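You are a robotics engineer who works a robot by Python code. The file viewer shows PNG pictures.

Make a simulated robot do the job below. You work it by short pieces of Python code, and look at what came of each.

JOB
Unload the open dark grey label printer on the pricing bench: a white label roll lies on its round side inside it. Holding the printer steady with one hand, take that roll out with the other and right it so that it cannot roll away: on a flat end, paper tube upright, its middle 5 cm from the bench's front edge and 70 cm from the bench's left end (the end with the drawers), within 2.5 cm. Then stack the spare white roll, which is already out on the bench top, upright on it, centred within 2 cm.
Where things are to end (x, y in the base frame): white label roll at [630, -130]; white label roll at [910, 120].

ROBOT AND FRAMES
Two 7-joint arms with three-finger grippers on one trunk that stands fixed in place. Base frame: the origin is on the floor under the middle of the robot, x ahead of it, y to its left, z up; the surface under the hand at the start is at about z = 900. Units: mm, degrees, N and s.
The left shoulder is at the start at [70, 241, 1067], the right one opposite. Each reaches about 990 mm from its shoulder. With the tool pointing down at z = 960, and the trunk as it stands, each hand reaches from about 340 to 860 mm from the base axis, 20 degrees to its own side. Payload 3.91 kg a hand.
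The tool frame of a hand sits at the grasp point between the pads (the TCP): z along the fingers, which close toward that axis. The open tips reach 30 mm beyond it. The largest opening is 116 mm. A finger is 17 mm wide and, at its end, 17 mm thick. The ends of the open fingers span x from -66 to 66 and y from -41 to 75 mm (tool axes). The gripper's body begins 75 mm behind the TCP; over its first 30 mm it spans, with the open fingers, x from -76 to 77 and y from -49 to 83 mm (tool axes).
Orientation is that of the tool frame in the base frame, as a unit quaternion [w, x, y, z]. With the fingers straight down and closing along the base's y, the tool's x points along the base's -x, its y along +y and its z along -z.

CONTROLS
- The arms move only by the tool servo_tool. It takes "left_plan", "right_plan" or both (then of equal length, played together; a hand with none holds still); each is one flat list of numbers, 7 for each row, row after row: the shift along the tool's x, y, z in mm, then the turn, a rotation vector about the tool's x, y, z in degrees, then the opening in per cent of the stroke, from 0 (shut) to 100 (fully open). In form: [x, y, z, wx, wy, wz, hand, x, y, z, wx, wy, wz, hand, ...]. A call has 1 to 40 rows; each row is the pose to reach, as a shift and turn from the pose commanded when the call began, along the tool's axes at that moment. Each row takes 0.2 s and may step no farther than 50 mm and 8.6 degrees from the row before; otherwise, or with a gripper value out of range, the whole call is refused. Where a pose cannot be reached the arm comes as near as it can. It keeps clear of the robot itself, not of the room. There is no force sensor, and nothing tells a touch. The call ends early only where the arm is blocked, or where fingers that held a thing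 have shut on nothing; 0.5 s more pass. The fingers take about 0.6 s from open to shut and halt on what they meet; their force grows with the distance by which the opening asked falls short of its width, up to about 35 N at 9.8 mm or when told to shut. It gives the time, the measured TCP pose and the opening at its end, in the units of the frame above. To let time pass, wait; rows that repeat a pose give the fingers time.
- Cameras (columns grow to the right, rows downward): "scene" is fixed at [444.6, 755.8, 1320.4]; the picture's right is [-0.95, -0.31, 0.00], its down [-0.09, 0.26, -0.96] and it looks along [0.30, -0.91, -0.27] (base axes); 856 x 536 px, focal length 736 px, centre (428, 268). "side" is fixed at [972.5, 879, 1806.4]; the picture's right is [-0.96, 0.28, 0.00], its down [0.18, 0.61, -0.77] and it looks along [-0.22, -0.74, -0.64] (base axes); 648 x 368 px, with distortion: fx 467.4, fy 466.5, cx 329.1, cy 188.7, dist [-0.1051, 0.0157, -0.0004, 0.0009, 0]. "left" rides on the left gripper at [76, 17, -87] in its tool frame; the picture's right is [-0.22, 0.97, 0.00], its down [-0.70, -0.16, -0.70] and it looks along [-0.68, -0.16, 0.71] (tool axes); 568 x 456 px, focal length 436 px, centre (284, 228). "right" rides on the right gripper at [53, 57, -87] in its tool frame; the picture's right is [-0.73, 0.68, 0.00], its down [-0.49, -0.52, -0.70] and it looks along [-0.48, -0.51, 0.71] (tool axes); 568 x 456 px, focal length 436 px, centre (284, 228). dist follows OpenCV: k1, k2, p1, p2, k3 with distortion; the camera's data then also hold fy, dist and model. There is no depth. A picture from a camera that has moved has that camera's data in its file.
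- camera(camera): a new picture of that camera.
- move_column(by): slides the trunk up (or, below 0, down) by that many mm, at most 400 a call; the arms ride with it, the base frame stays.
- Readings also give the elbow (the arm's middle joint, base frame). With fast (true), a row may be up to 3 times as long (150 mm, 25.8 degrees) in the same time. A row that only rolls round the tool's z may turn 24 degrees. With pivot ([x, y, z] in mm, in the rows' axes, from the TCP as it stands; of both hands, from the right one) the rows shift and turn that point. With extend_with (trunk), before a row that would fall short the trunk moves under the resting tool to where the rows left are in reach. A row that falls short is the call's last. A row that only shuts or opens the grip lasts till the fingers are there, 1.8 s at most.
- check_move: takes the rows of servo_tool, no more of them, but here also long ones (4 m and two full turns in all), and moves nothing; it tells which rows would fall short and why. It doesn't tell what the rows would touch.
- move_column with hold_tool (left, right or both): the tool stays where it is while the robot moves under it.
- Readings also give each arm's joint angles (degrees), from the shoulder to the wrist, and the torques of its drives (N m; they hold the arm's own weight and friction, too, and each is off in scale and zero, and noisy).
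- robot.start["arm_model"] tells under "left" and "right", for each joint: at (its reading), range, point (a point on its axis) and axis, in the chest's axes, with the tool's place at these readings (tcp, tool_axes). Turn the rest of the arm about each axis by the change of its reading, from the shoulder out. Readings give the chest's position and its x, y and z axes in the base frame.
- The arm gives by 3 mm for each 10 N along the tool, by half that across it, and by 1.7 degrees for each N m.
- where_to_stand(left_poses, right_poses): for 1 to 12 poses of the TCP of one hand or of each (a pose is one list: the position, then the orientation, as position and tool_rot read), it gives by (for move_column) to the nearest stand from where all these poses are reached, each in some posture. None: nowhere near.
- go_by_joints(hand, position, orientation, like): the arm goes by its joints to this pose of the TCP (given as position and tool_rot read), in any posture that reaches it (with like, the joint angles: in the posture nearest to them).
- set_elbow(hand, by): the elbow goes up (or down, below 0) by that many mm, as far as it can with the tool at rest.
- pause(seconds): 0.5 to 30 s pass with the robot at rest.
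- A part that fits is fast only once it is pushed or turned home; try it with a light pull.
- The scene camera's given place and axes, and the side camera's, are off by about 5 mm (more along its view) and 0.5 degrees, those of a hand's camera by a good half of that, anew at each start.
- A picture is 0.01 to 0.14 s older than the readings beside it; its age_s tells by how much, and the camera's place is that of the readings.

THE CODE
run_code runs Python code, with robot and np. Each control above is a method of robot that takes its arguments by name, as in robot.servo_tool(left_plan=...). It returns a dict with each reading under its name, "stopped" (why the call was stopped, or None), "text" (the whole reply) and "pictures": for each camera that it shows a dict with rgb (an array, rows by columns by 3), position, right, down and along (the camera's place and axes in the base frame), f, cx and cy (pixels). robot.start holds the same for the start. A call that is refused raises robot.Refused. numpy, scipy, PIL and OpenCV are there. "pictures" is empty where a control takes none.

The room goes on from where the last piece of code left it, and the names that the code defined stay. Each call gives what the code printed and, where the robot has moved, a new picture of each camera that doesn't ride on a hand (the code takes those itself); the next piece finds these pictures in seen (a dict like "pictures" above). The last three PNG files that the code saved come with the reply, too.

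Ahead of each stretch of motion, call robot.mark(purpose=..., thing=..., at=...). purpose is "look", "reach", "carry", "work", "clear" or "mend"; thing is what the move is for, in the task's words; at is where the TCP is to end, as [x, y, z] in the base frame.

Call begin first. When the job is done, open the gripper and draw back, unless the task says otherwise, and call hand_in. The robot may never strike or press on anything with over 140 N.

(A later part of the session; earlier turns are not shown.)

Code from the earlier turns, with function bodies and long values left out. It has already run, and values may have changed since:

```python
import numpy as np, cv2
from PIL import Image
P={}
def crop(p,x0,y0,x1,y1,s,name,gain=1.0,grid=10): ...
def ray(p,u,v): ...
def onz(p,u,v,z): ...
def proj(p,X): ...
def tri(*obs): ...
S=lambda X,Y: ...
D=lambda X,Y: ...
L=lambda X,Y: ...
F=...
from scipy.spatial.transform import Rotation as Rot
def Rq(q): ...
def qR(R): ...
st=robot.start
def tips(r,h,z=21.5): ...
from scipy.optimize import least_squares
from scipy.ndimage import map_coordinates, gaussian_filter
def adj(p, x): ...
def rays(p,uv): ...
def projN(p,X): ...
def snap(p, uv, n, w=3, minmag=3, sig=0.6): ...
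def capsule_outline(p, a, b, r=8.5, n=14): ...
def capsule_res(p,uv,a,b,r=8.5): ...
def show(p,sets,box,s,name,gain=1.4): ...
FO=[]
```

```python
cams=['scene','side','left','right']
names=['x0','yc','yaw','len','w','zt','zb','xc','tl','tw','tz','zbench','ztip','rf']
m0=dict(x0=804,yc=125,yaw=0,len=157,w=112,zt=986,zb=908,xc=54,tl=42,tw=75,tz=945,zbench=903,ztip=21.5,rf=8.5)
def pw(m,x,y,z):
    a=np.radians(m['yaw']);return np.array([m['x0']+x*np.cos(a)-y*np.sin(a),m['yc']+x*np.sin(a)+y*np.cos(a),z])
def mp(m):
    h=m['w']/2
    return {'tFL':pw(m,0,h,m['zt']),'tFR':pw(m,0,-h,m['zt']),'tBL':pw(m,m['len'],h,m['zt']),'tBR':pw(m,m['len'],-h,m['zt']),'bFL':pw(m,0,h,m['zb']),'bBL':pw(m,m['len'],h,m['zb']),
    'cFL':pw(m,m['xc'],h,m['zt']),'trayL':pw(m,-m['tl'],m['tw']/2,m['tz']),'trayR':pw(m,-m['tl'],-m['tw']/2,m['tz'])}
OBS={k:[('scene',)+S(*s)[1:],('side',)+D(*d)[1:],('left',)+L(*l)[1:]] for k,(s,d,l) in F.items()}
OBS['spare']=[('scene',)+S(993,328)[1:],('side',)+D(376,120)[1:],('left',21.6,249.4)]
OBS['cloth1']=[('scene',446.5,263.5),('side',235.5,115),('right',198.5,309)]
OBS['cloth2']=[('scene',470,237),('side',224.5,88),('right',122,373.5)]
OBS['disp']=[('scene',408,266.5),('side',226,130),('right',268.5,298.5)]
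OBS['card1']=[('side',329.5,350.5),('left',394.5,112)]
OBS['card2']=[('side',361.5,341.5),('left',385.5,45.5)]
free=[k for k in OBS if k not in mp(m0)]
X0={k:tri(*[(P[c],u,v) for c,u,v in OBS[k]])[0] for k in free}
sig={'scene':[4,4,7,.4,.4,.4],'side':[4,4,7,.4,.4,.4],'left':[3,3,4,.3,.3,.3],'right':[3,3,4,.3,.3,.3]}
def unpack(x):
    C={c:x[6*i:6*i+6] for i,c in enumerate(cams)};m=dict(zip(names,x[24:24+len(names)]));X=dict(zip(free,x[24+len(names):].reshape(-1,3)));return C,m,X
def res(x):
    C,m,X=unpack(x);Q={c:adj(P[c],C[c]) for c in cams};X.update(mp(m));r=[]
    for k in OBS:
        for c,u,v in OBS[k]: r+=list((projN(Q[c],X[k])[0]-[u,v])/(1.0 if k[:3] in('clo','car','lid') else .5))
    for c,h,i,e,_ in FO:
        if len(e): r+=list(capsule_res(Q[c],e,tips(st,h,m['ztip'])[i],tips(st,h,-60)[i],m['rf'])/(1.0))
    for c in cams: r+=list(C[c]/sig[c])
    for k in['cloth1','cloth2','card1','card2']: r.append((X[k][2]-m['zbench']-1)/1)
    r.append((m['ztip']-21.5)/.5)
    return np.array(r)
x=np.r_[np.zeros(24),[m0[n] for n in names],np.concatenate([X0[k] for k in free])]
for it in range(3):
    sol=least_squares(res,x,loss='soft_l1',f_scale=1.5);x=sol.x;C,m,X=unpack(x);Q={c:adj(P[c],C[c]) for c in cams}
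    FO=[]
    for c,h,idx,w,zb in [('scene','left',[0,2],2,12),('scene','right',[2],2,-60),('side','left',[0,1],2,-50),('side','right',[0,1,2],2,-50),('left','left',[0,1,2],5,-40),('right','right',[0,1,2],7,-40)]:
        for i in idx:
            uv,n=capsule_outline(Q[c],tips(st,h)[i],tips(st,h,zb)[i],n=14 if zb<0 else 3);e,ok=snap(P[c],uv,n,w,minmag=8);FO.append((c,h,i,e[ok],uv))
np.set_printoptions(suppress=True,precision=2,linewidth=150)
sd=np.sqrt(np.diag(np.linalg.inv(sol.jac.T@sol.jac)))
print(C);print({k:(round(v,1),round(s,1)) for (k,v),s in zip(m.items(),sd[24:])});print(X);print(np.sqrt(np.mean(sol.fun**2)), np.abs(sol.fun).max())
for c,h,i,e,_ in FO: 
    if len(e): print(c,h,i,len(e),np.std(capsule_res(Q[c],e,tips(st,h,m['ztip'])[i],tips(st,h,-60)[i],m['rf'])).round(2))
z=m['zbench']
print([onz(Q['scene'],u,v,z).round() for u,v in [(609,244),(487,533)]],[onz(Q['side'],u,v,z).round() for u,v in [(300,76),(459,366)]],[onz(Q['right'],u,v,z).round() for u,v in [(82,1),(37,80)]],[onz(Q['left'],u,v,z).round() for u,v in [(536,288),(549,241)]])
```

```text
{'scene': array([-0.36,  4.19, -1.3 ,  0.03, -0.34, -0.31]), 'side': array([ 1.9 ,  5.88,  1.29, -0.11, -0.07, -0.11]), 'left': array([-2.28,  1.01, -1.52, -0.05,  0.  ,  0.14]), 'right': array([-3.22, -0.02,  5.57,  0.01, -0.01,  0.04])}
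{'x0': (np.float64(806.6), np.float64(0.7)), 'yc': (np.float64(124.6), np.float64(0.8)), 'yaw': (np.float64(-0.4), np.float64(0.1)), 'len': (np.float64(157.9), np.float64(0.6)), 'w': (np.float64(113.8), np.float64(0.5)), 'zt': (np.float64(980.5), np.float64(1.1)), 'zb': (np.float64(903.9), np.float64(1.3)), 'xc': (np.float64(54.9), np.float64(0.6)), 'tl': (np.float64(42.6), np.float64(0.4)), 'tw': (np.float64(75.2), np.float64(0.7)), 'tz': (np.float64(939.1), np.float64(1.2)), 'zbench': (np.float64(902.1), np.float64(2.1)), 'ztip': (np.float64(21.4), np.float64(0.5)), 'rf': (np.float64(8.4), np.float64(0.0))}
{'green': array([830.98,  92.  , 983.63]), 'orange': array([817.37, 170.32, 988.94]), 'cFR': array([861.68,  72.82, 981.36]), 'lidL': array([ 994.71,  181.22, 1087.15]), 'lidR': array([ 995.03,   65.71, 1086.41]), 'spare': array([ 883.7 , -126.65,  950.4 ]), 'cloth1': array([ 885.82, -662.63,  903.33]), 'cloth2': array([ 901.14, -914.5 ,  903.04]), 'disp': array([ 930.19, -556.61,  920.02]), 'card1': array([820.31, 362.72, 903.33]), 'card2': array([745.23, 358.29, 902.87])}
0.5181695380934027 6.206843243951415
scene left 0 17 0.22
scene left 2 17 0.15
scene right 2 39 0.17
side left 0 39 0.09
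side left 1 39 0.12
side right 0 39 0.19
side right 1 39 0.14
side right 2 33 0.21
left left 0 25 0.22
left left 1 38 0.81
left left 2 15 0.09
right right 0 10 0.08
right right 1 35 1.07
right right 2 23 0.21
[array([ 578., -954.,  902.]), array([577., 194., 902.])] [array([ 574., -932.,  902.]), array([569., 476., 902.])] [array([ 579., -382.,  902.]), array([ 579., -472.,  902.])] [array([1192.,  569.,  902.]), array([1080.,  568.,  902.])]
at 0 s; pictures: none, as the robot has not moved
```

```python
def circ(c,ax,r,n=180):
    ax=np.array(ax,float);ax/=np.linalg.norm(ax);u=np.cross(ax,[1,0,0.01]);u/=np.linalg.norm(u);v=np.cross(ax,u);t=np.linspace(0,2*np.pi,n)
    return np.array(c)+r*(np.cos(t)[:,None]*u+np.sin(t)[:,None]*v)
def dpoly(uv,poly):
    a=poly[:-1];b=poly[1:];ab=b-a;w=uv[:,None]-a[None];t=((w*ab).sum(2)/np.maximum((ab*ab).sum(1),1e-12)).clip(0,1)
    e=w-t[...,None]*ab;d=np.linalg.norm(e,axis=2);i=d.argmin(1);k=np.arange(len(uv))
    return d[k,i]*np.sign(ab[i,0]*w[k,i,1]-ab[i,1]*w[k,i,0])
def side_res(p,uv,c,ax,r):
    o,d=rays(p,uv);n=np.cross(d,ax);n/=np.linalg.norm(n,axis=1)[:,None]
    return (np.abs(n@(c-o))-r)/np.linalg.norm(c-o)*p['f']
def cyl_res(obs,c,ax,r,Lr):
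    out=[]
    for p,kind,uv in obs:
        uv=np.array(uv,float)
        out+=list(side_res(p,uv,c,ax,r) if kind==0 else dpoly(uv,projN(p,circ(c+kind*ax*Lr/2,ax,r))))
    return np.array(out)
s_=lambda l:[(85+a/4,245+b/4) for a,b in l]; d_=lambda l:[(205+a/7,180+b/7) for a,b in l]
la=lambda l:[(a/10,190+b/10) for a,b in l]; lb=lambda l:[(165+a/10,200+b/10) for a,b in l]
obs2=[(Q['scene'],1,s_([(911,333),(995,300),(1076,327),(990,360)])),(Q['scene'],-1,s_([(1000,490),(950,486),(1050,484)])),(Q['scene'],0,s_([(914,420),(1079,400)])),
(Q['side'],1,d_([(306,128),(378,75),(449,115),(378,168)])),(Q['side'],-1,d_([(385,258)])),
(Q['left'],1,la([(130,437),(300,475),(420,570),(453,650),(410,720),(310,742),(150,705),(30,632)])),(Q['left'],-1,la([(290,172),(420,200),(530,275),(590,370)]))]
s2=least_squares(lambda x:cyl_res(obs2,x[:3],np.array([0,0,1.]),x[3],x[4]),[884,-127,926,29,50]);print(s2.x,s2.fun)
obs1=[(Q['left'],1,lb([(582,170),(598,270),(630,360),(680,435)])),(Q['left'],-1,lb([(184,240),(200,350),(235,445),(280,500)])),(Q['left'],0,lb([(350,503),(500,478),(650,452)])),(Q['left'],1,lb([(720,350),(705,250)])),
(Q['side'],-1,d_([(340,555),(375,508),(435,491),(490,508),(515,550)])),(Q['side'],1,d_([(375,650),(410,620),(460,606),(505,620)])),(Q['side'],0,d_([(348,620),(525,600)])),
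(Q['scene'],-1,s_([(560,521),(600,530),(635,555)])),(Q['scene'],0,s_([(450,582),(520,535)])),(Q['scene'],1,s_([(455,596),(490,604),(515,618)]))]
axy=lambda a:np.array([-np.sin(np.radians(a)),np.cos(np.radians(a)),0])
s1=least_squares(lambda x:cyl_res(obs1,x[:3],axy(x[5]),x[3],x[4]),[910,124,940,29,50,0]);print(s1.x,s1.fun)
def cylpts(c,ax,r,Lr): return np.r_[circ(c+ax*Lr/2,ax,r,70),circ(c-ax*Lr/2,ax,r,70)]
W=np.r_[cylpts(s1.x[:3],axy(s1.x[5]),*s1.x[3:5]),cylpts(s2.x[:3],np.array([0,0,1.]),*s2.x[3:5])]
show(Q['scene'],[(projN(Q['scene'],W),(255,0,0))],(130,310,370,430),5,'a.png')
show(Q['side'],[(projN(Q['side'],W),(255,0,0))],(230,180,320,290),9,'b.png',2)
show(Q['left'],[(projN(Q['left'],W),(255,0,0))],(145,190,275,290),8,'c.png',2.2)
for z in [905,910,915,920]:
    print(z,onz(Q['left'],*lb([(795,378)])[0],z),onz(Q['side'],*d_([(312,585)])[0],z))
```

```text
[ 883.78 -127.12  925.22   28.97   49.32] [ 0.29  0.3  -0.29  0.37 -0.17 -0.13  0.58  0.43 -0.01 -0.56 -0.22  0.33  0.2  -0.06 -0.09  0.26 -0.34 -0.26  0.24  0.25 -0.2  -0.14  0.24  0.16
 -0.51 -0.26]
[906.45 123.15 937.58  30.25  50.96  -1.53] [ 0.26  0.25 -0.38 -0.84 -0.43  0.01  0.2   0.43  0.92  0.57  0.12 -0.24 -1.43 -0.14  0.54  0.62  0.26  0.98 -1.06 -0.67 -0.33 -1.03 -0.14  0.28
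  0.1  -0.16 -0.37 -0.1   0.27 -0.36 -0.11  0.14]
905 [972.15 145.36 905.  ] [944.82  70.91 905.  ]
910 [967.31 147.14 910.  ] [944.97  75.43 910.  ]
915 [962.47 148.91 915.  ] [945.12  79.96 915.  ]
920 [957.63 150.69 920.  ] [945.27  84.49 920.  ]
at 0 s; pictures: a.png, b.png, c.png
```

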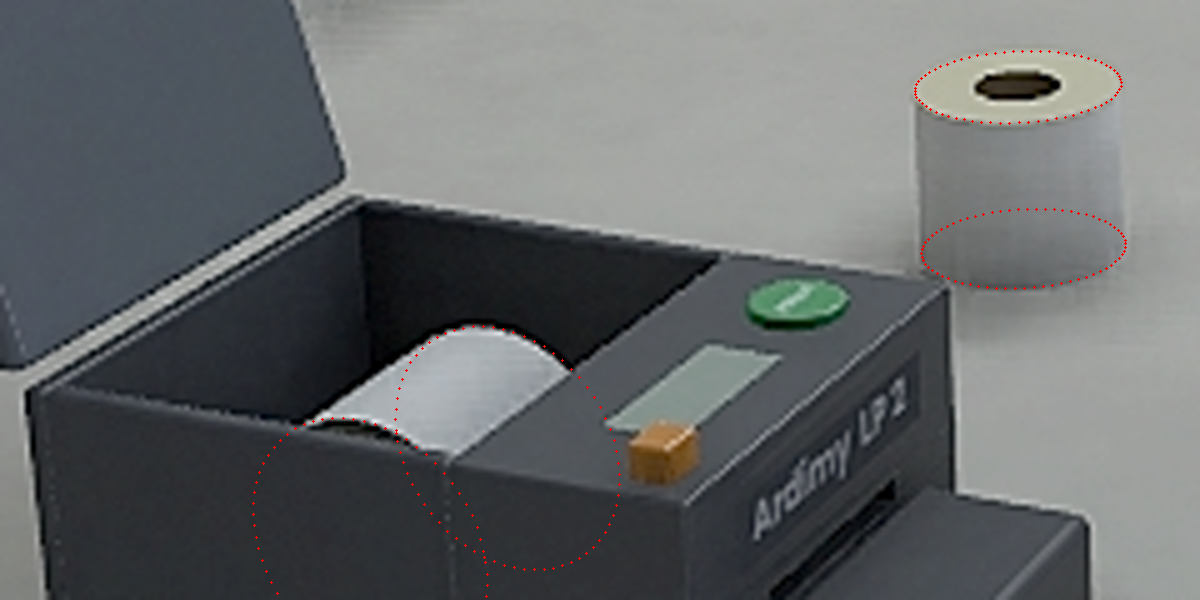

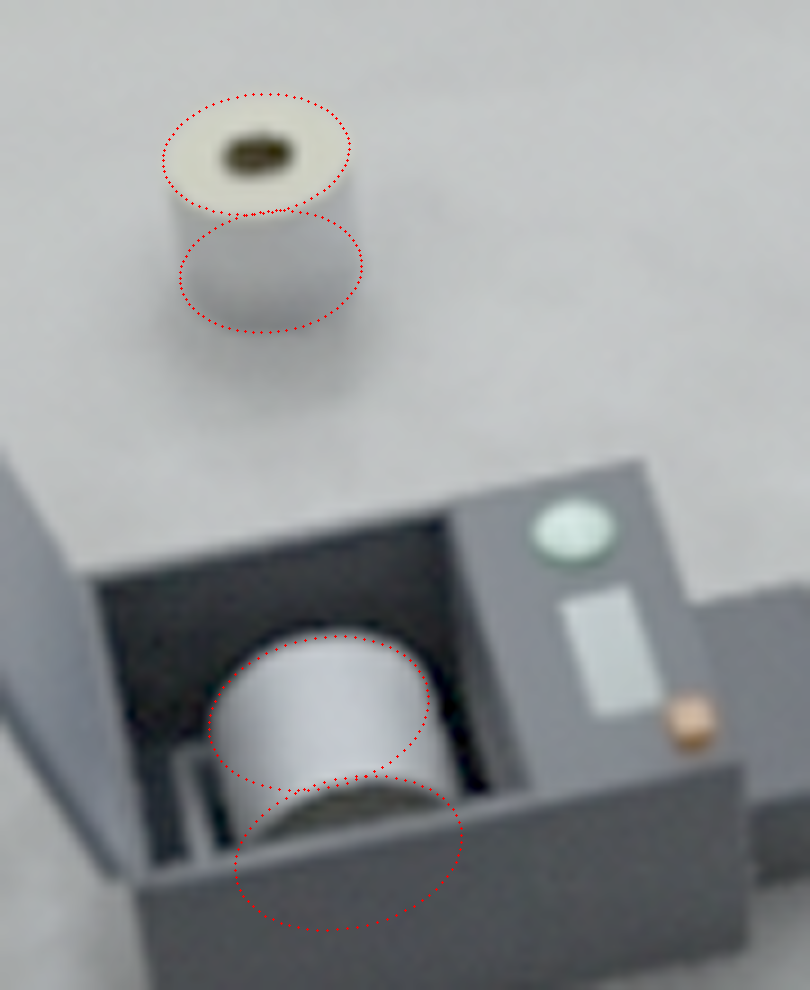

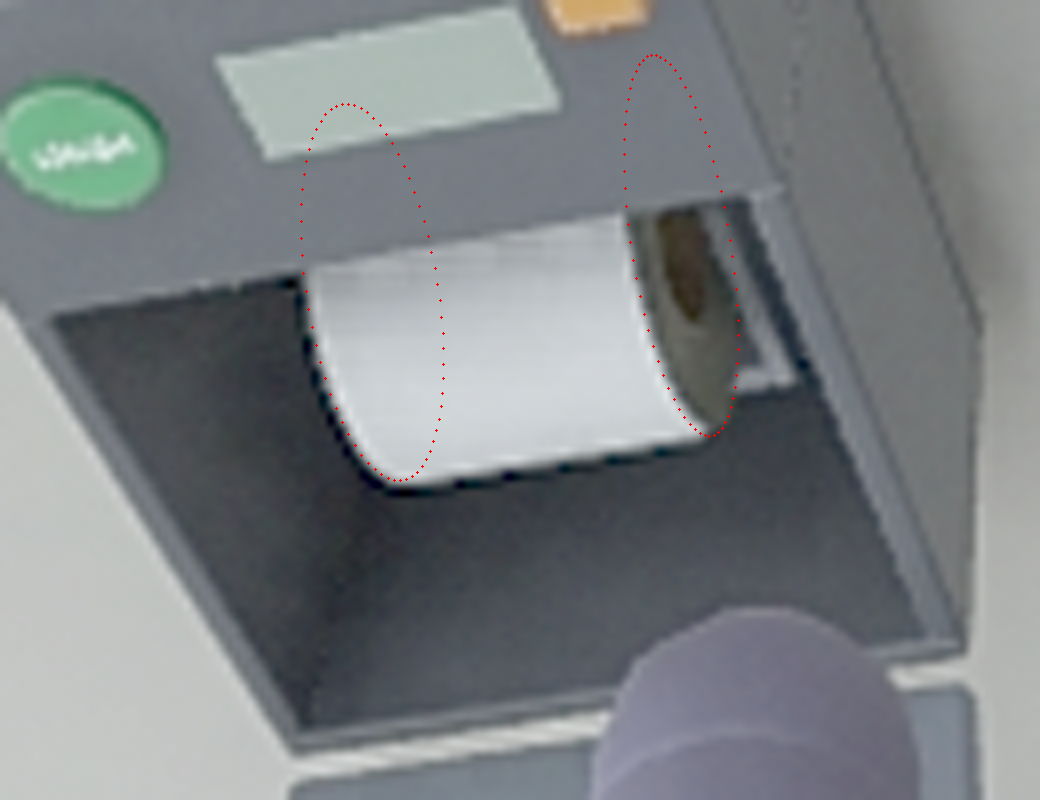

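```python
def onpl(p,u,v,n,c):
    o,d=ray(p,u,v);n=np.array(n,float);return o+d*(c-n@o)/(n@d)
for nm,pt in [('lid in top',(76,176)),('lid in bot',(200,553)),('lid out top',(53,181)),('lid out bot',(180,554)),('wall in',(215,574)),('bay front',(538,628))]:
    print(nm,onpl(Q['scene'],*s_([pt])[0],[0,1,0],180.7))
AM=st['arm_model']
def fk(h,q,r=st):
    a=AM[h];R=np.eye(3);t=np.zeros(3);pts=[]
    for i in range(7):
        p=np.array(a['point'][i]);ax=np.array(a['axis'][i]);ax=ax/np.linalg.norm(ax)
        pts.append(R@p+t)
        Ri=Rot.from_rotvec(ax*np.radians(q[i]-a['at'][i])).as_matrix()
        t=t+R@(p-Ri@p);R=R@Ri
    Cc=np.array(r['chest axes']).T;c=np.array(r['chest position'])
    return Cc@(R@np.array(a['tcp'])+t)+c,Cc@R@np.array(a['tool_axes']).T,np.array(pts)@Cc.T+c
def ik(h,p,R,q0,r=st,w=.02):
    lo,hi=np.array(AM[h]['range']).T
    def f(q):
        a,B,_=fk(h,q,r);return np.r_[a-p,np.degrees(Rot.from_matrix(R.T@B).as_rotvec())*4,(q-q0)*w]
    s=least_squares(f,np.clip(q0,lo+.1,hi-.1),bounds=(lo,hi));return s.x,np.linalg.norm(s.fun[:6])
def Rt(phi,yaw=0,roll=0):
    # tool tilted forward by phi from straight down, single finger up/forward, then rolled about z
    f=np.radians(phi);R=np.array([[0,1,0],[np.cos(f),0,np.sin(f)],[np.sin(f),0,-np.cos(f)]]).T
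    return Rot.from_euler('z',yaw,degrees=True).as_matrix()@R@Rot.from_euler('z',roll,degrees=True).as_matrix()
def rgap(g): return (g+17)/np.sqrt(3)
def opening(g): return 2*(rgap(g)-8.5)
def tcp_pair(mid,R,g): return np.array(mid,float)-R@np.array([0,-rgap(g)/2,21.5])
print(fk('right',st['right_joint angles'])[0],fk('left',st['left_joint angles'])[0])
print('max shoulder-wrist',[ (e,np.linalg.norm(np.diff(fk('right',[90,0,0,e,0,0,0])[2][[1,5]],axis=0)).round(1)) for e in (2,10,20,30,40)])
c1=np.array([906.5,123.5,938])
for phi,e,s in [(40,-4,-14),(43,-7,-13),(46,-10,-12),(49,-14,-10),(52,-17,-8)]:
    R=Rt(phi);mid=c1-e*R[:,1]+s*R[:,2];p=tcp_pair(mid,R,50)
    q,err=ik('right',p,R,np.array(st['right_joint angles']))
    print(phi,mid,p,'third',mid+1.5*rgap(60)*R[:,1],q,round(err,1),robot.where_to_stand(right_poses=[list(map(float,p))+qR(R)])['text'])
for phi in [65,72,78]:
    R=Rt(phi);p=tcp_pair([785,124.7,923],R,75)
    q,err=ik('left',p,R,np.array(st['left_joint angles']))
    print(phi,p,q,round(err,1),robot.where_to_stand(left_poses=[list(map(float,p))+qR(R)])['text'])
```

```text
lid in top [ 990.94  180.7  1087.2 ]
lid in bot [965.26 180.7  985.58]
lid out top [ 998.57  180.7  1085.04]
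lid out bot [971.85 180.7  984.3 ]
wall in [961.15 180.7  980.17]
bay front [861.96 180.7  980.56]
[ 666.99 -244.05 1191.83] [ 626.22  282.72 1249.81]
max shoulder-wrist [(2, np.float64(761.0)), (10, np.float64(762.8)), (20, np.float64(759.8)), (30, np.float64(751.0)), (40, np.float64(736.4))]
40 [900.57 123.5  951.3 ] [901.56 123.5  980.2 ] third [951.65 123.5  994.16] [ 99.88 -23.    58.42  10.51 -58.74 -67.05 146.17] 15.2 by: None
43 [902.75 123.5  952.28] [902.24 123.5  981.2 ] third [951.52 123.5  997.76] [ 99.52 -23.    60.35  11.05 -63.92 -65.34 147.56] 9.4 by: None
46 [904.81 123.5  953.53] [902.78 123.5  982.38] third [ 951.14  123.5  1001.5 ] [ 99.85 -23.    57.13  12.27 -64.28 -62.99 149.29] 3.7 by: None
49 [908.14 123.5  955.13] [904.6  123.5  983.83] third [ 951.89  123.5  1005.45] [103.6  -23.    38.88  17.8  -50.85 -56.97 151.98] 0.3 by: None
52 [910.66 123.5  956.32] [905.63 123.5  984.8 ] third [ 951.72  123.5  1008.87] [108.38 -23.    28.32  26.21 -46.79 -49.64 156.37] 0.1 by: None
65 [776.74 124.7  956.16] [ 128.37   23.9    38.98  104.4  -130.29  -54.86   40.49] 0.0 by: 0.0
72 [772.76 124.7  954.9 ] [ 128.89   21.16   34.83  106.86 -139.94  -60.62   54.88] 0.0 by: 0.0
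78 [769.49 124.7  953.45] [ 130.05   16.01   29.29  108.14 -145.29  -66.56   68.59] 0.0 by: 0.0
at 0 s; pictures: scene, side
```

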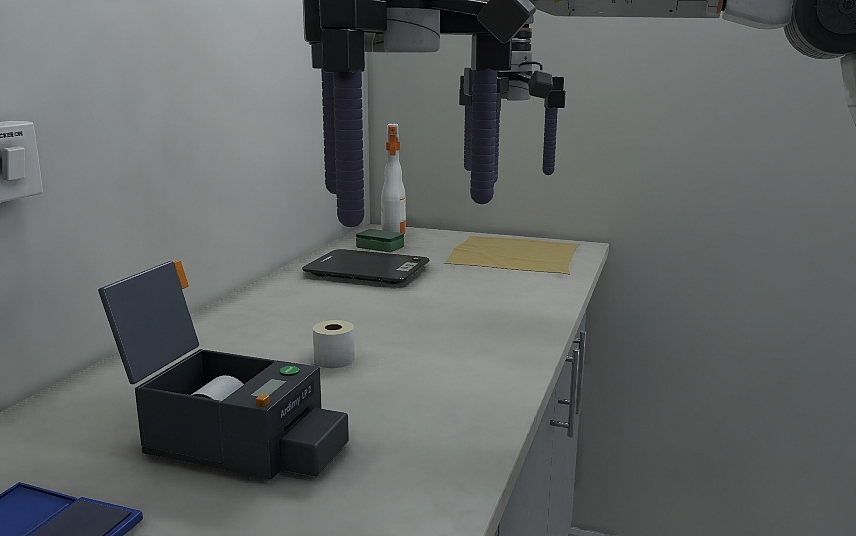

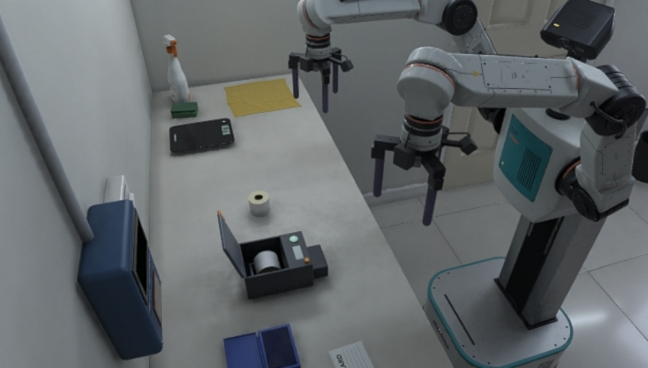

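```python
def wts(h,p,R):
    r=robot.where_to_stand(**{h+'_poses':[list(map(float,p))+qR(R)]});return r['by']
for phi,e,s in [(40,-4,-14),(46,-10,-12),(52,-17,-8),(56,-21,-4),(60,-25,-2)]:
    out=[]
    for yaw in [0,5,10,15,20,30]:
        R0=Rt(phi);mid=c1-e*R0[:,1]+s*R0[:,2];R=Rt(phi,yaw);p=tcp_pair(mid,R,50)
        out.append(wts('right',p,R))
    print('right',phi,out)
for phi,e,s in [(18,18,-12),(22,16,-12),(26,10,-14),(30,6,-15),(35,0,-16)]:
    R=Rt(phi);mid=c1-e*R[:,1]+s*R[:,2];p=tcp_pair(mid,R,50);print('left',phi,wts('left',p,R))
def rel(p0,R0,p,R,o):
    return list(map(float,R0.T@(np.array(p)-p0)))+list(map(float,np.degrees(Rot.from_matrix(R0.T@R).as_rotvec())))+[float(np.clip(o/116*100,0,100))]
pR,RR=np.array(st['right_position']),Rq(st['right_tool_rot']);pL,RL=np.array(st['left_position']),Rq(st['left_tool_rot'])
for phi,e,s in [(43,-7,-15),(46,-10,-14),(49,-14,-12),(52,-17,-10)]:
    R=Rt(phi);mid=c1-e*R[:,1]+s*R[:,2];p=tcp_pair(mid,R,50)
    r=robot.check_move(right_plan=rel(pR,RR,p+[-30,0,70],R,72)+rel(pR,RR,p,R,72));print(phi,r['text'])
```

```text
right 40 [None, None, None, None, None, None]
right 46 [None, None, None, None, None, None]
right 52 [None, None, None, None, None, None]
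right 56 [None, None, None, None, None, None]
right 60 [None, None, None, 0.0, 0.0, 0.0]
left 18 None
left 22 None
left 26 None
left 30 None
left 35 100.0
43 right hand would fall short: row 2 (row 2: joint 2 at its end (1 is at the shoulder); short by 29.0 mm and 0.0 degrees; no clear posture reaches the last pose from here; it does with the tool turned by [16.0, -21.0, 14.0] degrees about the base axes; with extend_with the robot looks for a place from which the rows are in reach)
46 every row is in reach
49 every row is in reach
52 every row is in reach
at 0 s; pictures: scene, side
```

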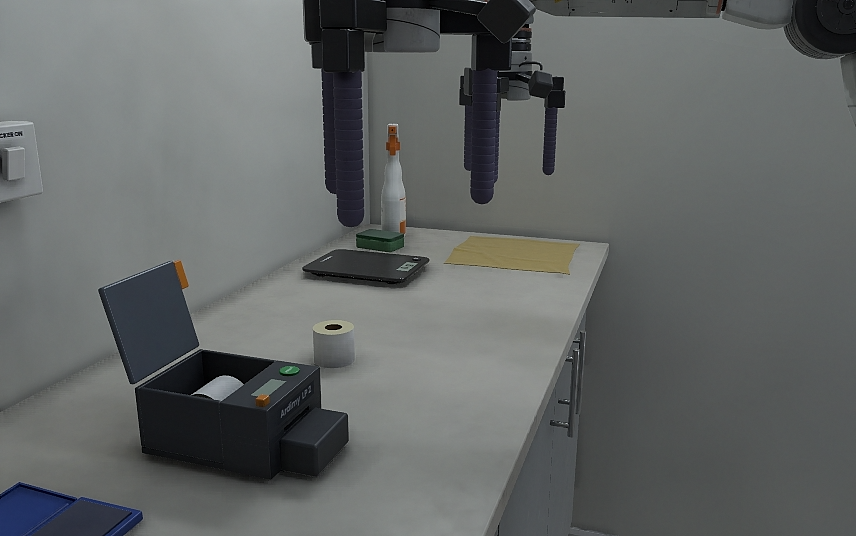

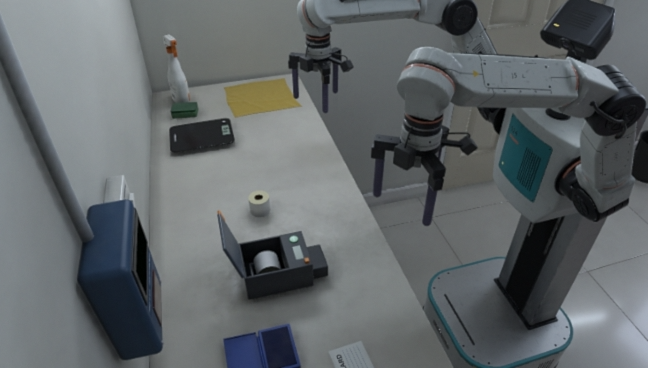

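```python
from math import comb
from scipy.spatial.transform import Slerp
CMD={'left':[pL.copy(),RL.copy(),116.],'right':[pR.copy(),RR.copy(),116.]}
def sm(u,a=0,b=1):
    u=np.clip((u-a)/(b-a),0,1);return u*u*(3-2*u)
def bez(Ps,u):
    n=len(Ps)-1;return sum(comb(n,i)*u**i*(1-u)**(n-i)*np.array(p,float) for i,p in enumerate(Ps))
def slerp(A,B,u): return A@Rot.from_rotvec(Rot.from_matrix(A.T@B).as_rotvec()*u).as_matrix()
def rbez(Rs,u):
    while len(Rs)>1: Rs=[slerp(a,b,u) for a,b in zip(Rs[:-1],Rs[1:])]
    return Rs[0]
def curve(Ps,Rs,o0,o1,oa=0,ob=.7):
    return lambda u:(bez(Ps,u),rbez(Rs,u),o0+(o1-o0)*sm(u,oa,ob))
def timed(f,v=36,w=7.5,acc=3,dec=4):
    us=np.linspace(0,1,301);ps=[f(u) for u in us]
    c=np.r_[0,np.cumsum([max(np.linalg.norm(a[0]-b[0])/v,np.degrees(Rot.from_matrix(a[1].T@b[1]).magnitude())/w,1e-9) for a,b in zip(ps[:-1],ps[1:])])]
    n=int(np.ceil(c[-1]+(acc+dec)/2));k=np.arange(n)+.5
    sp=np.minimum(1,np.minimum(k/acc,(n-k)/dec));s=np.cumsum(sp)/sp.sum()
    return [f(np.interp(x*c[-1],c,us)) for x in s]
def rows(h,poses,base=None):
    p0,R0,_=base or CMD[h];return [x for p,R,o in poses for x in rel(p0,R0,p,R,o)]
def brief(r):
    print('t',r['time'],'stopped',r['stopped'],'chest',r['chest position'])
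    for h in['left','right']:
        print(h,r[h+'_position'],'err',np.array(r[h+'_position'])-CMD[h][0],'rot err',np.degrees(Rot.from_matrix(Rq(r[h+'_tool_rot'])@CMD[h][1].T).as_rotvec()),'open',r[h+'_opening'],'\n  q',r[h+'_joint angles'],'tq',r[h+'_joint torques'],'elbow',r[h+'_elbow'])
def go(**pl):
    global last
    r=robot.servo_tool(**{h+'_plan':rows(h,p) for h,p in pl.items()})
    for h,p in pl.items(): CMD[h]=[np.array(p[-1][0]),p[-1][1],p[-1][2]]
    last=r;brief(r)
    if r['stopped']: print(r['text'])
    return r
def chk(**pl): return robot.check_move(**{h+'_plan':rows(h,p) for h,p in pl.items()})['text']
def simq(h,poses,q,pr=2):
    q=np.array(q,float)
    for i,(p,R,o) in enumerate(poses):
        q2,e=ik(h,p-[6.5,0,-4],R,q,w=.05)
        if i%pr==0 or i==len(poses)-1: print(i,p.round(),q2.round(),round(np.abs(q2-q).max()),round(e,1),fk(h,q2)[2][3].round())
        q=q2
    return q
RLg=Rt(78,-.4);pLg=tcp_pair([779,124.8,920],RLg,75.2);oL=opening(89)
pathL=timed(curve([pL,pL+[40,-110,-70],pLg-RLg[:,2]*70+[0,0,45],pLg-RLg[:,2]*55,pLg],[RL,slerp(RL,Rt(25,-15),.55),Rt(66,-15),RLg,RLg],116,oL))
print(len(pathL),chk(left=pathL));qL=simq('left',pathL,st['left_joint angles'])
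RRg=Rt(50,-.4);mid=c1+16*RRg[:,1]-10*RRg[:,2];pRg=tcp_pair(mid,RRg,50);oR=opening(62)
print(mid,pRg,oR)
pPre=pRg+[-22,0,62]
pathR=timed(curve([pR,pR+[110,110,0],pPre+[-35,-50,70],pPre],[RR,slerp(RR,RRg,.45),RRg,RRg],116,oR))
print(len(pathR),chk(right=pathR));qR_=simq('right',pathR+[(pRg,RRg,oR)],st['right_joint angles'])
a=pathL[1::2]+[pathL[-1]];b=pathR[1::2]+[pathR[-1],(pRg,RRg,oR)]
print('both',chk(left=a+[a[-1]]*len(b),right=[tuple(CMD['right'])]*len(a)+b))
```

```text
21 every row is in reach
0 [ 634.  280. 1244.] [ 157.    9.    9.   60.   29. -120.   43.] 1 0.0 [ 244.  295. 1390.]
2 [ 640.  262. 1231.] [ 158.    9.   12.   64.   22. -113.   33.] 6 0.0 [ 239.  293. 1394.]
4 [ 650.  238. 1208.] [ 159.   10.   16.   72.   10. -100.   19.] 7 0.0 [ 227.  295. 1399.]
6 [ 658.  215. 1182.] [161.  11.  20.  81.  -2. -85.   8.] 8 0.0 [ 214.  301. 1404.]
8 [ 667.  195. 1152.] [163.  12.  22.  90. -16. -69.  -1.] 8 0.0 [ 204.  308. 1407.]
10 [ 676.  176. 1119.] [164.  12.  22. 100. -32. -51.  -6.] 9 0.0 [ 196.  307. 1410.]
12 [ 685.  159. 1082.] [166.   6.  17. 109. -51. -28.  -5.] 12 0.0 [ 190.  268. 1418.]
14 [ 696.  144. 1041.] [166. -23.   2. 116. -40.  12. -25.] 22 0.2 [ 182.   96. 1390.]
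16 [714. 131. 993.] [156. -23.   3. 119.  -5.  38. -79.] 17 0.1 [ 235.   95. 1365.]
18 [747. 125. 956.] [145. -23.   3. 114.   0.  54. -95.] 5 0.0 [ 293.   96. 1325.]
20 [764. 125. 951.] [142. -23.   2. 111.   1.  54. -95.] 1 0.0 [ 305.   97. 1315.]
[909.12 123.48 956.68] [905.09 123.51 985.32] 74.22134253196087
19 every row is in reach
0 [ 676. -242. 1188.] [ 151.    3.    4.   59.   33. -111.   39.] 1 0.0 [ 279. -255. 1373.]
2 [ 698. -218. 1187.] [ 149.    1.    3.   57.   34. -106.   45.] 4 0.0 [ 286. -246. 1369.]
4 [ 728. -178. 1182.] [149.  -2.   2.  58.  36. -95.  52.] 6 0.0 [ 289. -228. 1366.]
6 [ 756. -134. 1173.] [149.  -6.   1.  60.  37. -82.  59.] 7 0.0 [ 288. -201. 1365.]
8 [ 782.  -87. 1160.] [149. -12.  -1.  63.  39. -69.  66.] 7 0.0 [ 286. -166. 1359.]
10 [ 807.  -36. 1143.] [147. -19.  -3.  63.  40. -56.  76.] 6 0.0 [ 286. -120. 1344.]
12 [ 833.   20. 1120.] [143. -23.   1.  60.  26. -45.  98.] 14 0.0 [ 298.  -95. 1322.]
14 [ 858.   76. 1089.] [135. -23.  12.  52.  -7. -43. 133.] 18 0.1 [ 330.  -90. 1285.]
16 [ 877.  113. 1059.] [125. -23.  21.  40. -28. -49. 152.] 8 0.0 [ 362.  -85. 1235.]
18 [ 883.  124. 1047.] [120. -23.  25.  35. -34. -52. 155.] 1 0.0 [ 373.  -83. 1212.]
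19 [905. 124. 985.] [110. -23.  28.  27. -43. -52. 155.] 11 0.1 [ 394.  -81. 1152.]
both every row is in reach
at 0 s; pictures: scene, side
```

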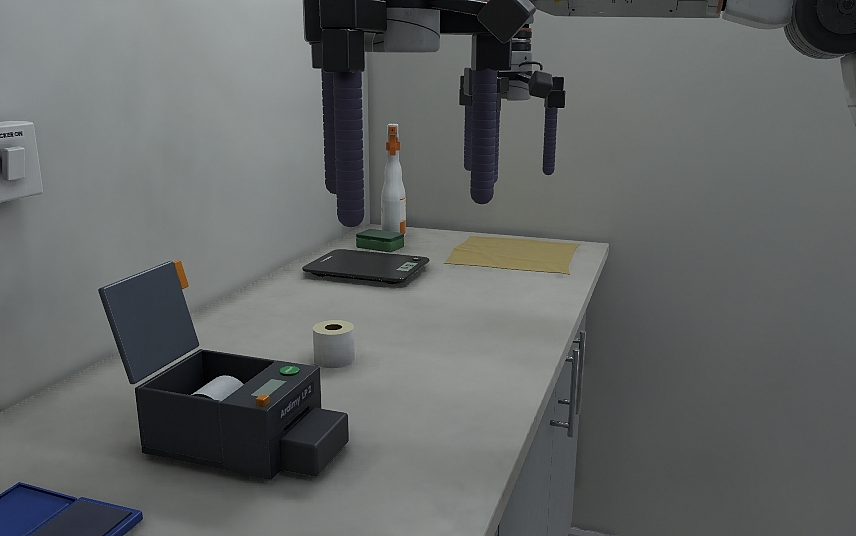

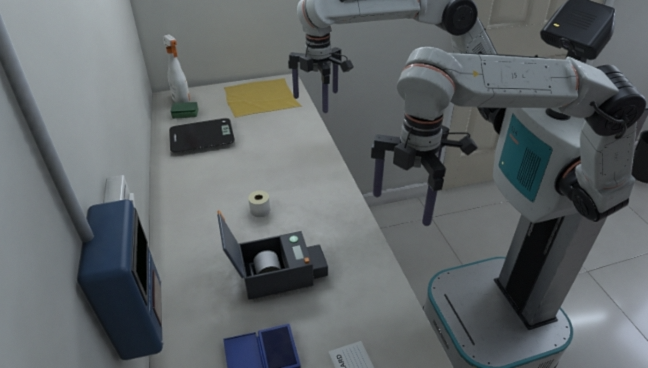

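```python
for y1,y2 in [(-25,-35),(-35,-50)]:
    pathL=timed(curve([pL,pL+[40,-110,-50],pLg-RLg[:,2]*70+[0,0,55],pLg-RLg[:,2]*60,pLg],[RL,slerp(RL,Rt(30,y1),.6),Rt(62,y2),RLg,RLg],116,oL))
    print(len(pathL),chk(left=pathL));qL=simq('left',pathL,st['left_joint angles'])
def tipsP(p,R,o,z=21.5): 
    rr=o/2+8.5;return np.array([p+R@np.array([rr*np.cos(a),rr*np.sin(a),z]) for a in np.radians([90,210,330])])
for ps in pathL[-9:]: print(tipsP(*ps).round().tolist())
```

```text
22 every row is in reach
0 [ 634.  280. 1244.] [ 157.    9.    9.   60.   29. -120.   43.] 1 0.0 [ 244.  295. 1391.]
2 [ 639.  265. 1236.] [ 158.    9.   12.   64.   22. -113.   33.] 6 0.0 [ 237.  295. 1394.]
4 [ 647.  244. 1220.] [ 160.   11.   16.   71.   11. -102.   19.] 7 0.0 [ 224.  301. 1400.]
6 [ 655.  224. 1201.] [162.  13.  20.  79.   0. -88.   6.] 7 0.0 [ 211.  313. 1403.]
8 [ 663.  204. 1177.] [163.  16.  23.  87. -12. -74.  -5.] 7 0.0 [ 201.  330. 1403.]
10 [ 671.  186. 1148.] [164.  18.  25.  96. -26. -59. -13.] 8 0.0 [ 195.  346. 1401.]
12 [ 679.  168. 1114.] [164.  19.  24. 105. -42. -41. -18.] 10 0.0 [ 193.  351. 1400.]
14 [ 689.  152. 1073.] [166.   6.  13. 113. -63. -10. -16.] 19 0.1 [ 188.  276. 1418.]
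16 [ 703.  136. 1022.] [162. -23.  -2. 119. -38.  32. -48.] 19 0.1 [ 208.   98. 1380.]
18 [729. 126. 970.] [149. -23.   2. 118.  -8.  51. -87.] 15 0.0 [ 272.   96. 1342.]
20 [759. 125. 952.] [142. -23.   2. 111.   1.  54. -95.] 3 0.0 [ 302.   96. 1317.]
21 [764. 125. 951.] [142. -23.   2. 111.   1.  54. -95.] 1 0.0 [ 305.   96. 1315.]
23 every row is in reach
0 [ 634.  280. 1244.] [ 157.    9.    9.   60.   29. -120.   43.] 1 0.0 [ 244.  296. 1391.]
2 [ 639.  266. 1237.] [ 158.   10.   12.   64.   22. -113.   33.] 6 0.0 [ 237.  297. 1394.]
4 [ 646.  246. 1222.] [ 160.   11.   17.   70.   12. -102.   18.] 7 0.0 [ 224.  306. 1399.]
6 [ 654.  227. 1205.] [162.  14.  21.  78.   1. -90.   5.] 6 0.0 [ 212.  321. 1401.]
8 [ 661.  209. 1183.] [163.  18.  24.  86. -10. -77.  -6.] 7 0.0 [ 203.  342. 1399.]
10 [ 668.  192. 1157.] [163.  22.  27.  94. -22. -63. -17.] 7 0.0 [ 198.  365. 1393.]
12 [ 676.  175. 1127.] [163.  25.  27. 102. -37. -47. -25.] 8 0.0 [ 198.  384. 1385.]
14 [ 685.  158. 1089.] [163.  24.  23. 110. -56. -26. -28.] 12 0.0 [ 201.  378. 1387.]
16 [ 697.  141. 1041.] [164.  -7.   3. 117. -53.  21. -44.] 25 0.1 [ 204.  198. 1410.]
18 [718. 129. 986.] [153. -23.  -1. 119. -25.  48. -74.] 17 0.1 [ 253.   98. 1356.]
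20 [747. 125. 956.] [145. -23.   2. 114.  -2.  55. -93.] 9 0.0 [ 293.   96. 1325.]
22 [764. 125. 951.] [142. -23.   2. 111.   1.  54. -95.] 1 0.0 [ 305.   96. 1315.]
[[745.0, 158.0, 1119.0], [673.0, 98.0, 1063.0], [683.0, 205.0, 1042.0]]
[[746.0, 145.0, 1102.0], [678.0, 92.0, 1037.0], [696.0, 197.0, 1021.0]]
[[748.0, 133.0, 1082.0], [686.0, 85.0, 1009.0], [711.0, 189.0, 999.0]]
[[751.0, 125.0, 1059.0], [699.0, 79.0, 978.0], [725.0, 182.0, 974.0]]
[[757.0, 121.0, 1037.0], [718.0, 74.0, 951.0], [738.0, 178.0, 950.0]]
[[767.0, 122.0, 1021.0], [739.0, 72.0, 932.0], [750.0, 178.0, 933.0]]
[[781.0, 124.0, 1011.0], [759.0, 72.0, 922.0], [763.0, 178.0, 922.0]]
[[793.0, 125.0, 1007.0], [773.0, 72.0, 917.0], [774.0, 178.0, 917.0]]
[[797.0, 125.0, 1006.0], [778.0, 72.0, 916.0], [779.0, 178.0, 916.0]]
at 0 s; pictures: scene, side
```

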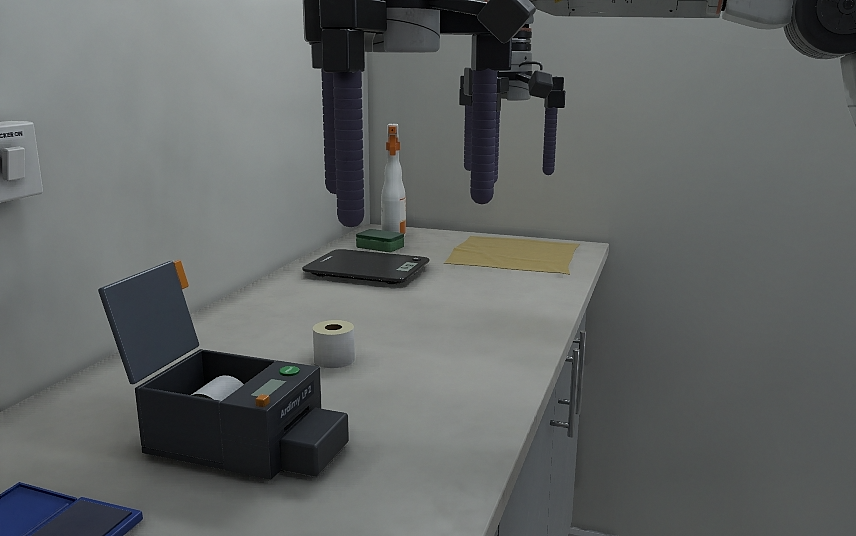

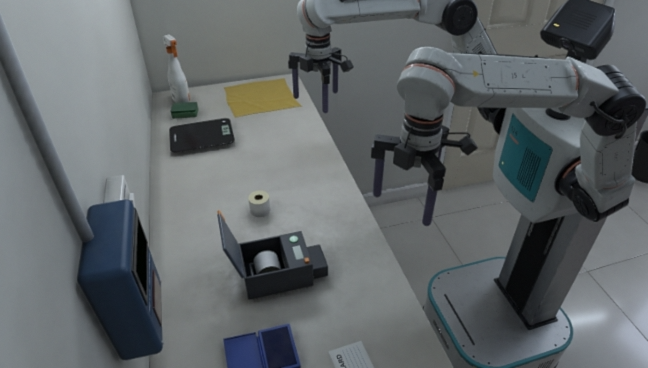

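```python
RLp=Rt(72,-.4);pLp=pLg+[-48,0,38]
for seed in [[128,24,39,104,-130,-55,40],[110,40,55,110,-125,-60,30],[95,45,75,110,-120,-65,20]]:
    q,e=ik('left',pLp-[6.5,0,-4],RLp,np.array(seed,float));q2,e2=ik('left',pLg-[6.5,0,-4],RLg,q)
    print(q.round(),q2.round(),round(e,1),fk('left',q)[2][3].round())
    if seed[0]==110: qLp=q
q0=np.array(st['left_joint angles'])
for u in np.linspace(0,1,11):
    p,R,pts=fk('left',q0+(qLp-q0)*u);print(p.round(),R[:,2],tipsP(p,R,116)[:,2].min().round(),pts[5].round())
```

```text
[ 133.   30.   40.  119. -134.  -69.   50.] [ 123.   27.   40.  111. -146.  -72.   57.] 0.0 [ 327.  407. 1277.]
[ 118.   41.   59.  119. -134.  -77.   37.] [ 110.   37.   57.  111. -148.  -75.   43.] 0.0 [ 341.  462. 1191.]
[ 101.   46.   77.  119. -135.  -83.   26.] [  96.   42.   74.  111. -151.  -78.   31.] 0.0 [ 346.  485. 1114.]
[ 626.  283. 1250.] [ 0.  0. -1.] 1228.0 [ 625.  282. 1475.]
[ 636.  310. 1182.] [-0.07  0.16 -0.98] 1151.0 [ 651.  273. 1403.]
[ 644.  332. 1124.] [-0.09  0.32 -0.94] 1085.0 [ 665.  259. 1335.]
[ 655.  346. 1074.] [-0.05  0.47 -0.88] 1031.0 [ 667.  241. 1273.]
[ 670.  349. 1033.] [ 0.04  0.57 -0.82] 987.0 [ 660.  221. 1218.]
[ 687.  340. 1000.] [ 0.19  0.62 -0.76] 953.0 [ 644.  200. 1171.]
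[706. 317. 976.] [ 0.38  0.61 -0.7 ] 929.0 [ 621.  180. 1133.]
[721. 281. 962.] [ 0.56  0.53 -0.63] 915.0 [ 594.  162. 1104.]
[729. 234. 959.] [ 0.74  0.39 -0.55] 915.0 [ 563.  146. 1083.]
[726. 180. 969.] [ 0.87  0.2  -0.45] 928.0 [ 529.  134. 1069.]
[709. 125. 993.] [ 0.95 -0.01 -0.31] 954.0 [ 495.  126. 1062.]
at 0 s; pictures: none, as the robot has not moved
```

```python
def lean(R,a): return Rot.from_rotvec(np.radians(a)*np.array([.7,0,.7])).as_matrix()@R
for a in [15,30]:
    pathL=timed(curve([pL,pL+[40,-60,-60],pLg-RLg[:,2]*60+[0,20,55],pLg-RLg[:,2]*60,pLg],[RL,lean(slerp(RL,RLg,.45),a),lean(slerp(RL,RLg,.85),a),RLg,RLg],116,oL))
    print(len(pathL),chk(left=pathL));qL=simq('left',pathL,st['left_joint angles'])
```

```text
20 every row is in reach
0 [ 634.  281. 1244.] [ 157.    9.    9.   60.   28. -120.   43.] 1 0.0 [ 243.  293. 1391.]
2 [ 641.  269. 1231.] [ 159.    6.   10.   67.   17. -109.   35.] 7 0.0 [ 230.  277. 1400.]
4 [ 653.  250. 1206.] [162.   3.  12.  77.   2. -93.  27.] 8 0.0 [ 212.  254. 1410.]
6 [ 663.  231. 1176.] [165.  -0.  13.  87. -13. -76.  22.] 8 0.0 [ 196.  231. 1416.]
8 [ 674.  210. 1141.] [167.  -5.  14.  97. -29. -59.  21.] 9 0.0 [ 186.  201. 1418.]
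10 [ 684.  189. 1102.] [167. -14.  12. 106. -47. -41.  25.] 10 0.0 [ 179.  149. 1410.]
12 [ 695.  168. 1059.] [166. -23.   9. 113. -81. -26.  51.] 24 0.1 [ 184.   92. 1387.]
14 [ 708.  148. 1014.] [ 157.  -14.   14.  117. -118.  -44.   81.] 14 0.0 [ 238.  142. 1383.]
16 [730. 130. 969.] [ 146.   -9.   14.  116. -139.  -58.   93.] 9 0.0 [ 299.  179. 1352.]
18 [759. 125. 952.] [ 140.   -7.   12.  111. -146.  -60.   95.] 2 0.0 [ 328.  192. 1329.]
19 [764. 125. 951.] [ 140.   -7.   12.  111. -147.  -59.   95.] 1 0.0 [ 330.  192. 1327.]
21 every row is in reach
0 [ 634.  281. 1244.] [ 157.    9.    9.   60.   28. -120.   44.] 1 0.0 [ 244.  293. 1391.]
2 [ 641.  270. 1232.] [ 158.    5.    9.   65.   19. -112.   38.] 6 0.0 [ 236.  269. 1398.]
4 [ 651.  253. 1209.] [160.   0.  10.  73.   4. -99.  32.] 7 0.0 [ 224.  236. 1405.]
6 [ 662.  234. 1180.] [162.  -5.  12.  82. -10. -85.  28.] 7 0.0 [ 213.  204. 1408.]
8 [ 672.  214. 1147.] [163. -10.  13.  91. -25. -71.  28.] 7 0.0 [ 204.  169. 1406.]
10 [ 683.  193. 1109.] [164. -17.  13. 100. -41. -56.  31.] 8 0.0 [ 197.  129. 1397.]
12 [ 693.  172. 1068.] [163. -23.  12. 108. -64. -43.  43.] 14 0.0 [ 198.   91. 1381.]
14 [ 705.  153. 1025.] [158. -22.  13. 113. -98. -44.  69.] 17 0.0 [ 223.   95. 1372.]
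16 [720. 136. 985.] [ 150.  -15.   14.  116. -126.  -55.   88.] 13 0.0 [ 274.  140. 1360.]
18 [747. 126. 956.] [ 142.   -8.   12.  114. -144.  -60.   95.] 8 0.0 [ 318.  184. 1337.]
20 [764. 125. 951.] [ 140.   -7.   12.  111. -147.  -59.   95.] 1 0.0 [ 330.  190. 1327.]
at 0 s; pictures: scene, side
```

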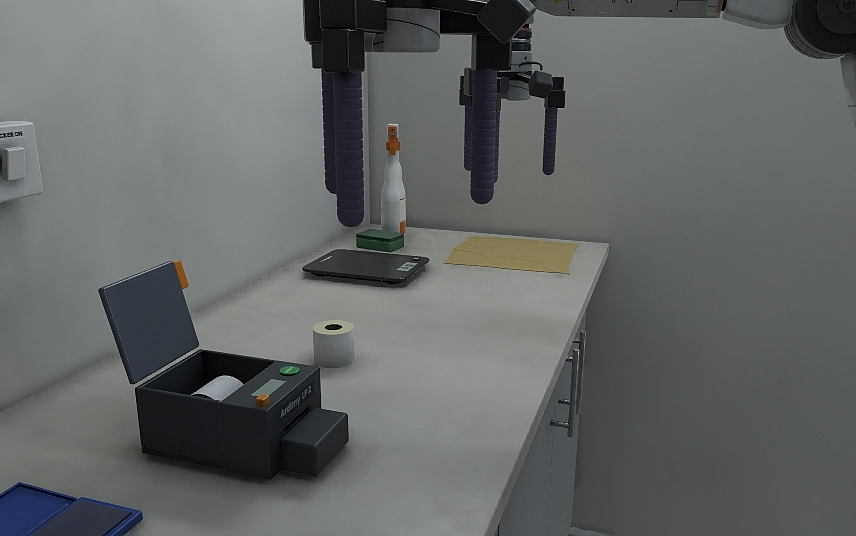

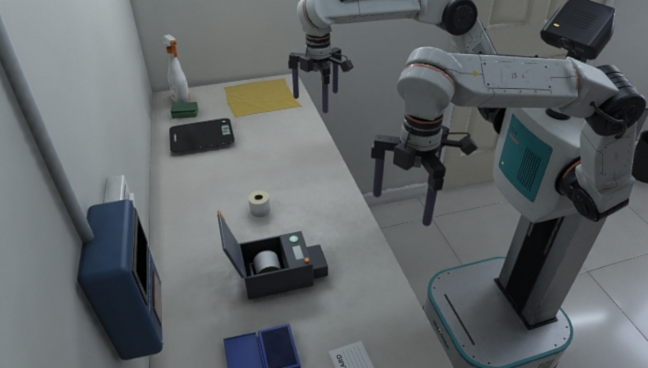

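```python
for ph,pp in [(70,[705,128,1050]),(76,[710,128,1050])]:
    RLp=Rt(ph,-.4);pLp=np.array(pp,float)
    qLp,e=ik('left',pLp-[6.5,0,-4],RLp,np.array([130,26,42,110,-125,-60,45.]));print(qLp.round(),fk('left',qLp)[2][3].round())
    for u in np.linspace(0,1,11):
        p,R,pts=fk('left',q0+(qLp-q0)*u);p=p+[6.5,0,-4];T=tipsP(p,R,116);print(p.round(),R[:,2],T[:,2].min().round(),T[:,0].max().round())
```

```text
[ 142.   31.   41.  120. -124.  -64.   40.] [ 290.  416. 1310.]
[ 633.  283. 1246.] [ 0.  0. -1.] 1224.0 690.0
[ 639.  311. 1199.] [-0.02  0.16 -0.99] 1171.0 696.0
[ 646.  334. 1159.] [-0.02  0.32 -0.95] 1126.0 702.0
[ 657.  351. 1127.] [ 0.03  0.45 -0.89] 1091.0 711.0
[ 671.  358. 1101.] [ 0.13  0.56 -0.82] 1064.0 723.0
[ 689.  353. 1082.] [ 0.26  0.62 -0.74] 1043.0 738.0
[ 707.  334. 1067.] [ 0.43  0.62 -0.65] 1027.0 752.0
[ 722.  300. 1056.] [ 0.6   0.55 -0.57] 1016.0 762.0
[ 730.  252. 1050.] [ 0.76  0.42 -0.49] 1009.0 774.0
[ 726.  194. 1048.] [ 0.88  0.23 -0.42] 1008.0 771.0
[ 705.  128. 1050.] [ 0.94 -0.01 -0.34] 1011.0 748.0
[ 139.   32.   42.  121. -132.  -69.   47.] [ 301.  419. 1296.]
[ 633.  283. 1246.] [ 0.  0. -1.] 1224.0 690.0
[ 638.  315. 1196.] [-0.04  0.18 -0.98] 1167.0 695.0
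[ 645.  342. 1155.] [-0.04  0.35 -0.94] 1120.0 701.0
[ 656.  362. 1122.] [ 0.01  0.5  -0.86] 1084.0 710.0
[ 671.  371. 1097.] [ 0.11  0.62 -0.78] 1057.0 724.0
[ 691.  367. 1077.] [ 0.26  0.68 -0.68] 1037.0 741.0
[ 711.  347. 1063.] [ 0.44  0.68 -0.59] 1023.0 758.0
[ 729.  311. 1053.] [ 0.62  0.6  -0.5 ] 1013.0 770.0
[ 737.  260. 1047.] [ 0.79  0.45 -0.41] 1008.0 778.0
[ 732.  197. 1046.] [ 0.91  0.24 -0.33] 1007.0 773.0
[ 710.  128. 1050.] [ 0.97 -0.01 -0.24] 1013.0 747.0
at 0 s; pictures: none, as the robot has not moved
```

```python
a=12
fL=curve([pL,pL+[40,-70,-60],pLg-RLg[:,2]*60+[0,10,55],pLg-RLg[:,2]*55,pLg],[RL,lean(slerp(RL,RLg,.5),a),lean(slerp(RL,RLg,.9),a),RLg,RLg],116,oL)
u1=.80
pathL=timed(lambda u:fL(u*u1),dec=3)
a_=pathL+[(pLg,RLg,oL)];b=pathR[1::2]+[pathR[-1],(pRg,RRg,oR)]
t=chk(left=a_+[a_[-1]]*len(b),right=[tuple(CMD['right'])]*len(a_)+b);print(t,tipsP(*pathL[-1]))
def pic(c):
    p=robot.camera(camera=c)['pictures'][c];return adj(p,C[c])
if t.startswith('every'):
    robot.mark(purpose='reach',thing='label printer',at=pLg.round().tolist())
    go(left=pathL)
    L1=pic('left');rL1=last
    show(L1,[(projN(L1,np.array(list(mp(m).values()))),(255,0,0))],(0,0,568,456),2,'a.png')
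```

```text
every row is in reach [[ 765.07  131.61 1026.5 ]
 [ 746.85   76.84  937.6 ]
 [ 740.48  182.65  936.91]]
t 6.5 stopped None chest [3.4, 0.7, 1066.5]
left [726.4, 127.7, 973.6] err [-3.53 -1.44  1.57] rot err [-0.23  0.16  0.32] open 106.9 
  q [133.9, 20.8, 33.9, 116.7, -135.6, -74.2, 65.0] tq [29.02, 0.21, 8.24, -3.34, -1.1, -1.28, 0.25] elbow [342.8, 356.9, 1293.1]
right [673.0, -245.3, 1188.6] err [-0.1 -0.1  0.1] rot err [0. 0. 0.] open 115.9 
  q [150.8, 2.6, 3.8, 59.5, 32.1, -111.5, 38.3] tq [26.79, -1.07, -0.39, -10.17, -0.24, 0.06, 0.06] elbow [277.3, -257.4, 1373.7]
at 7 s; pictures: scene, side, a.png
```

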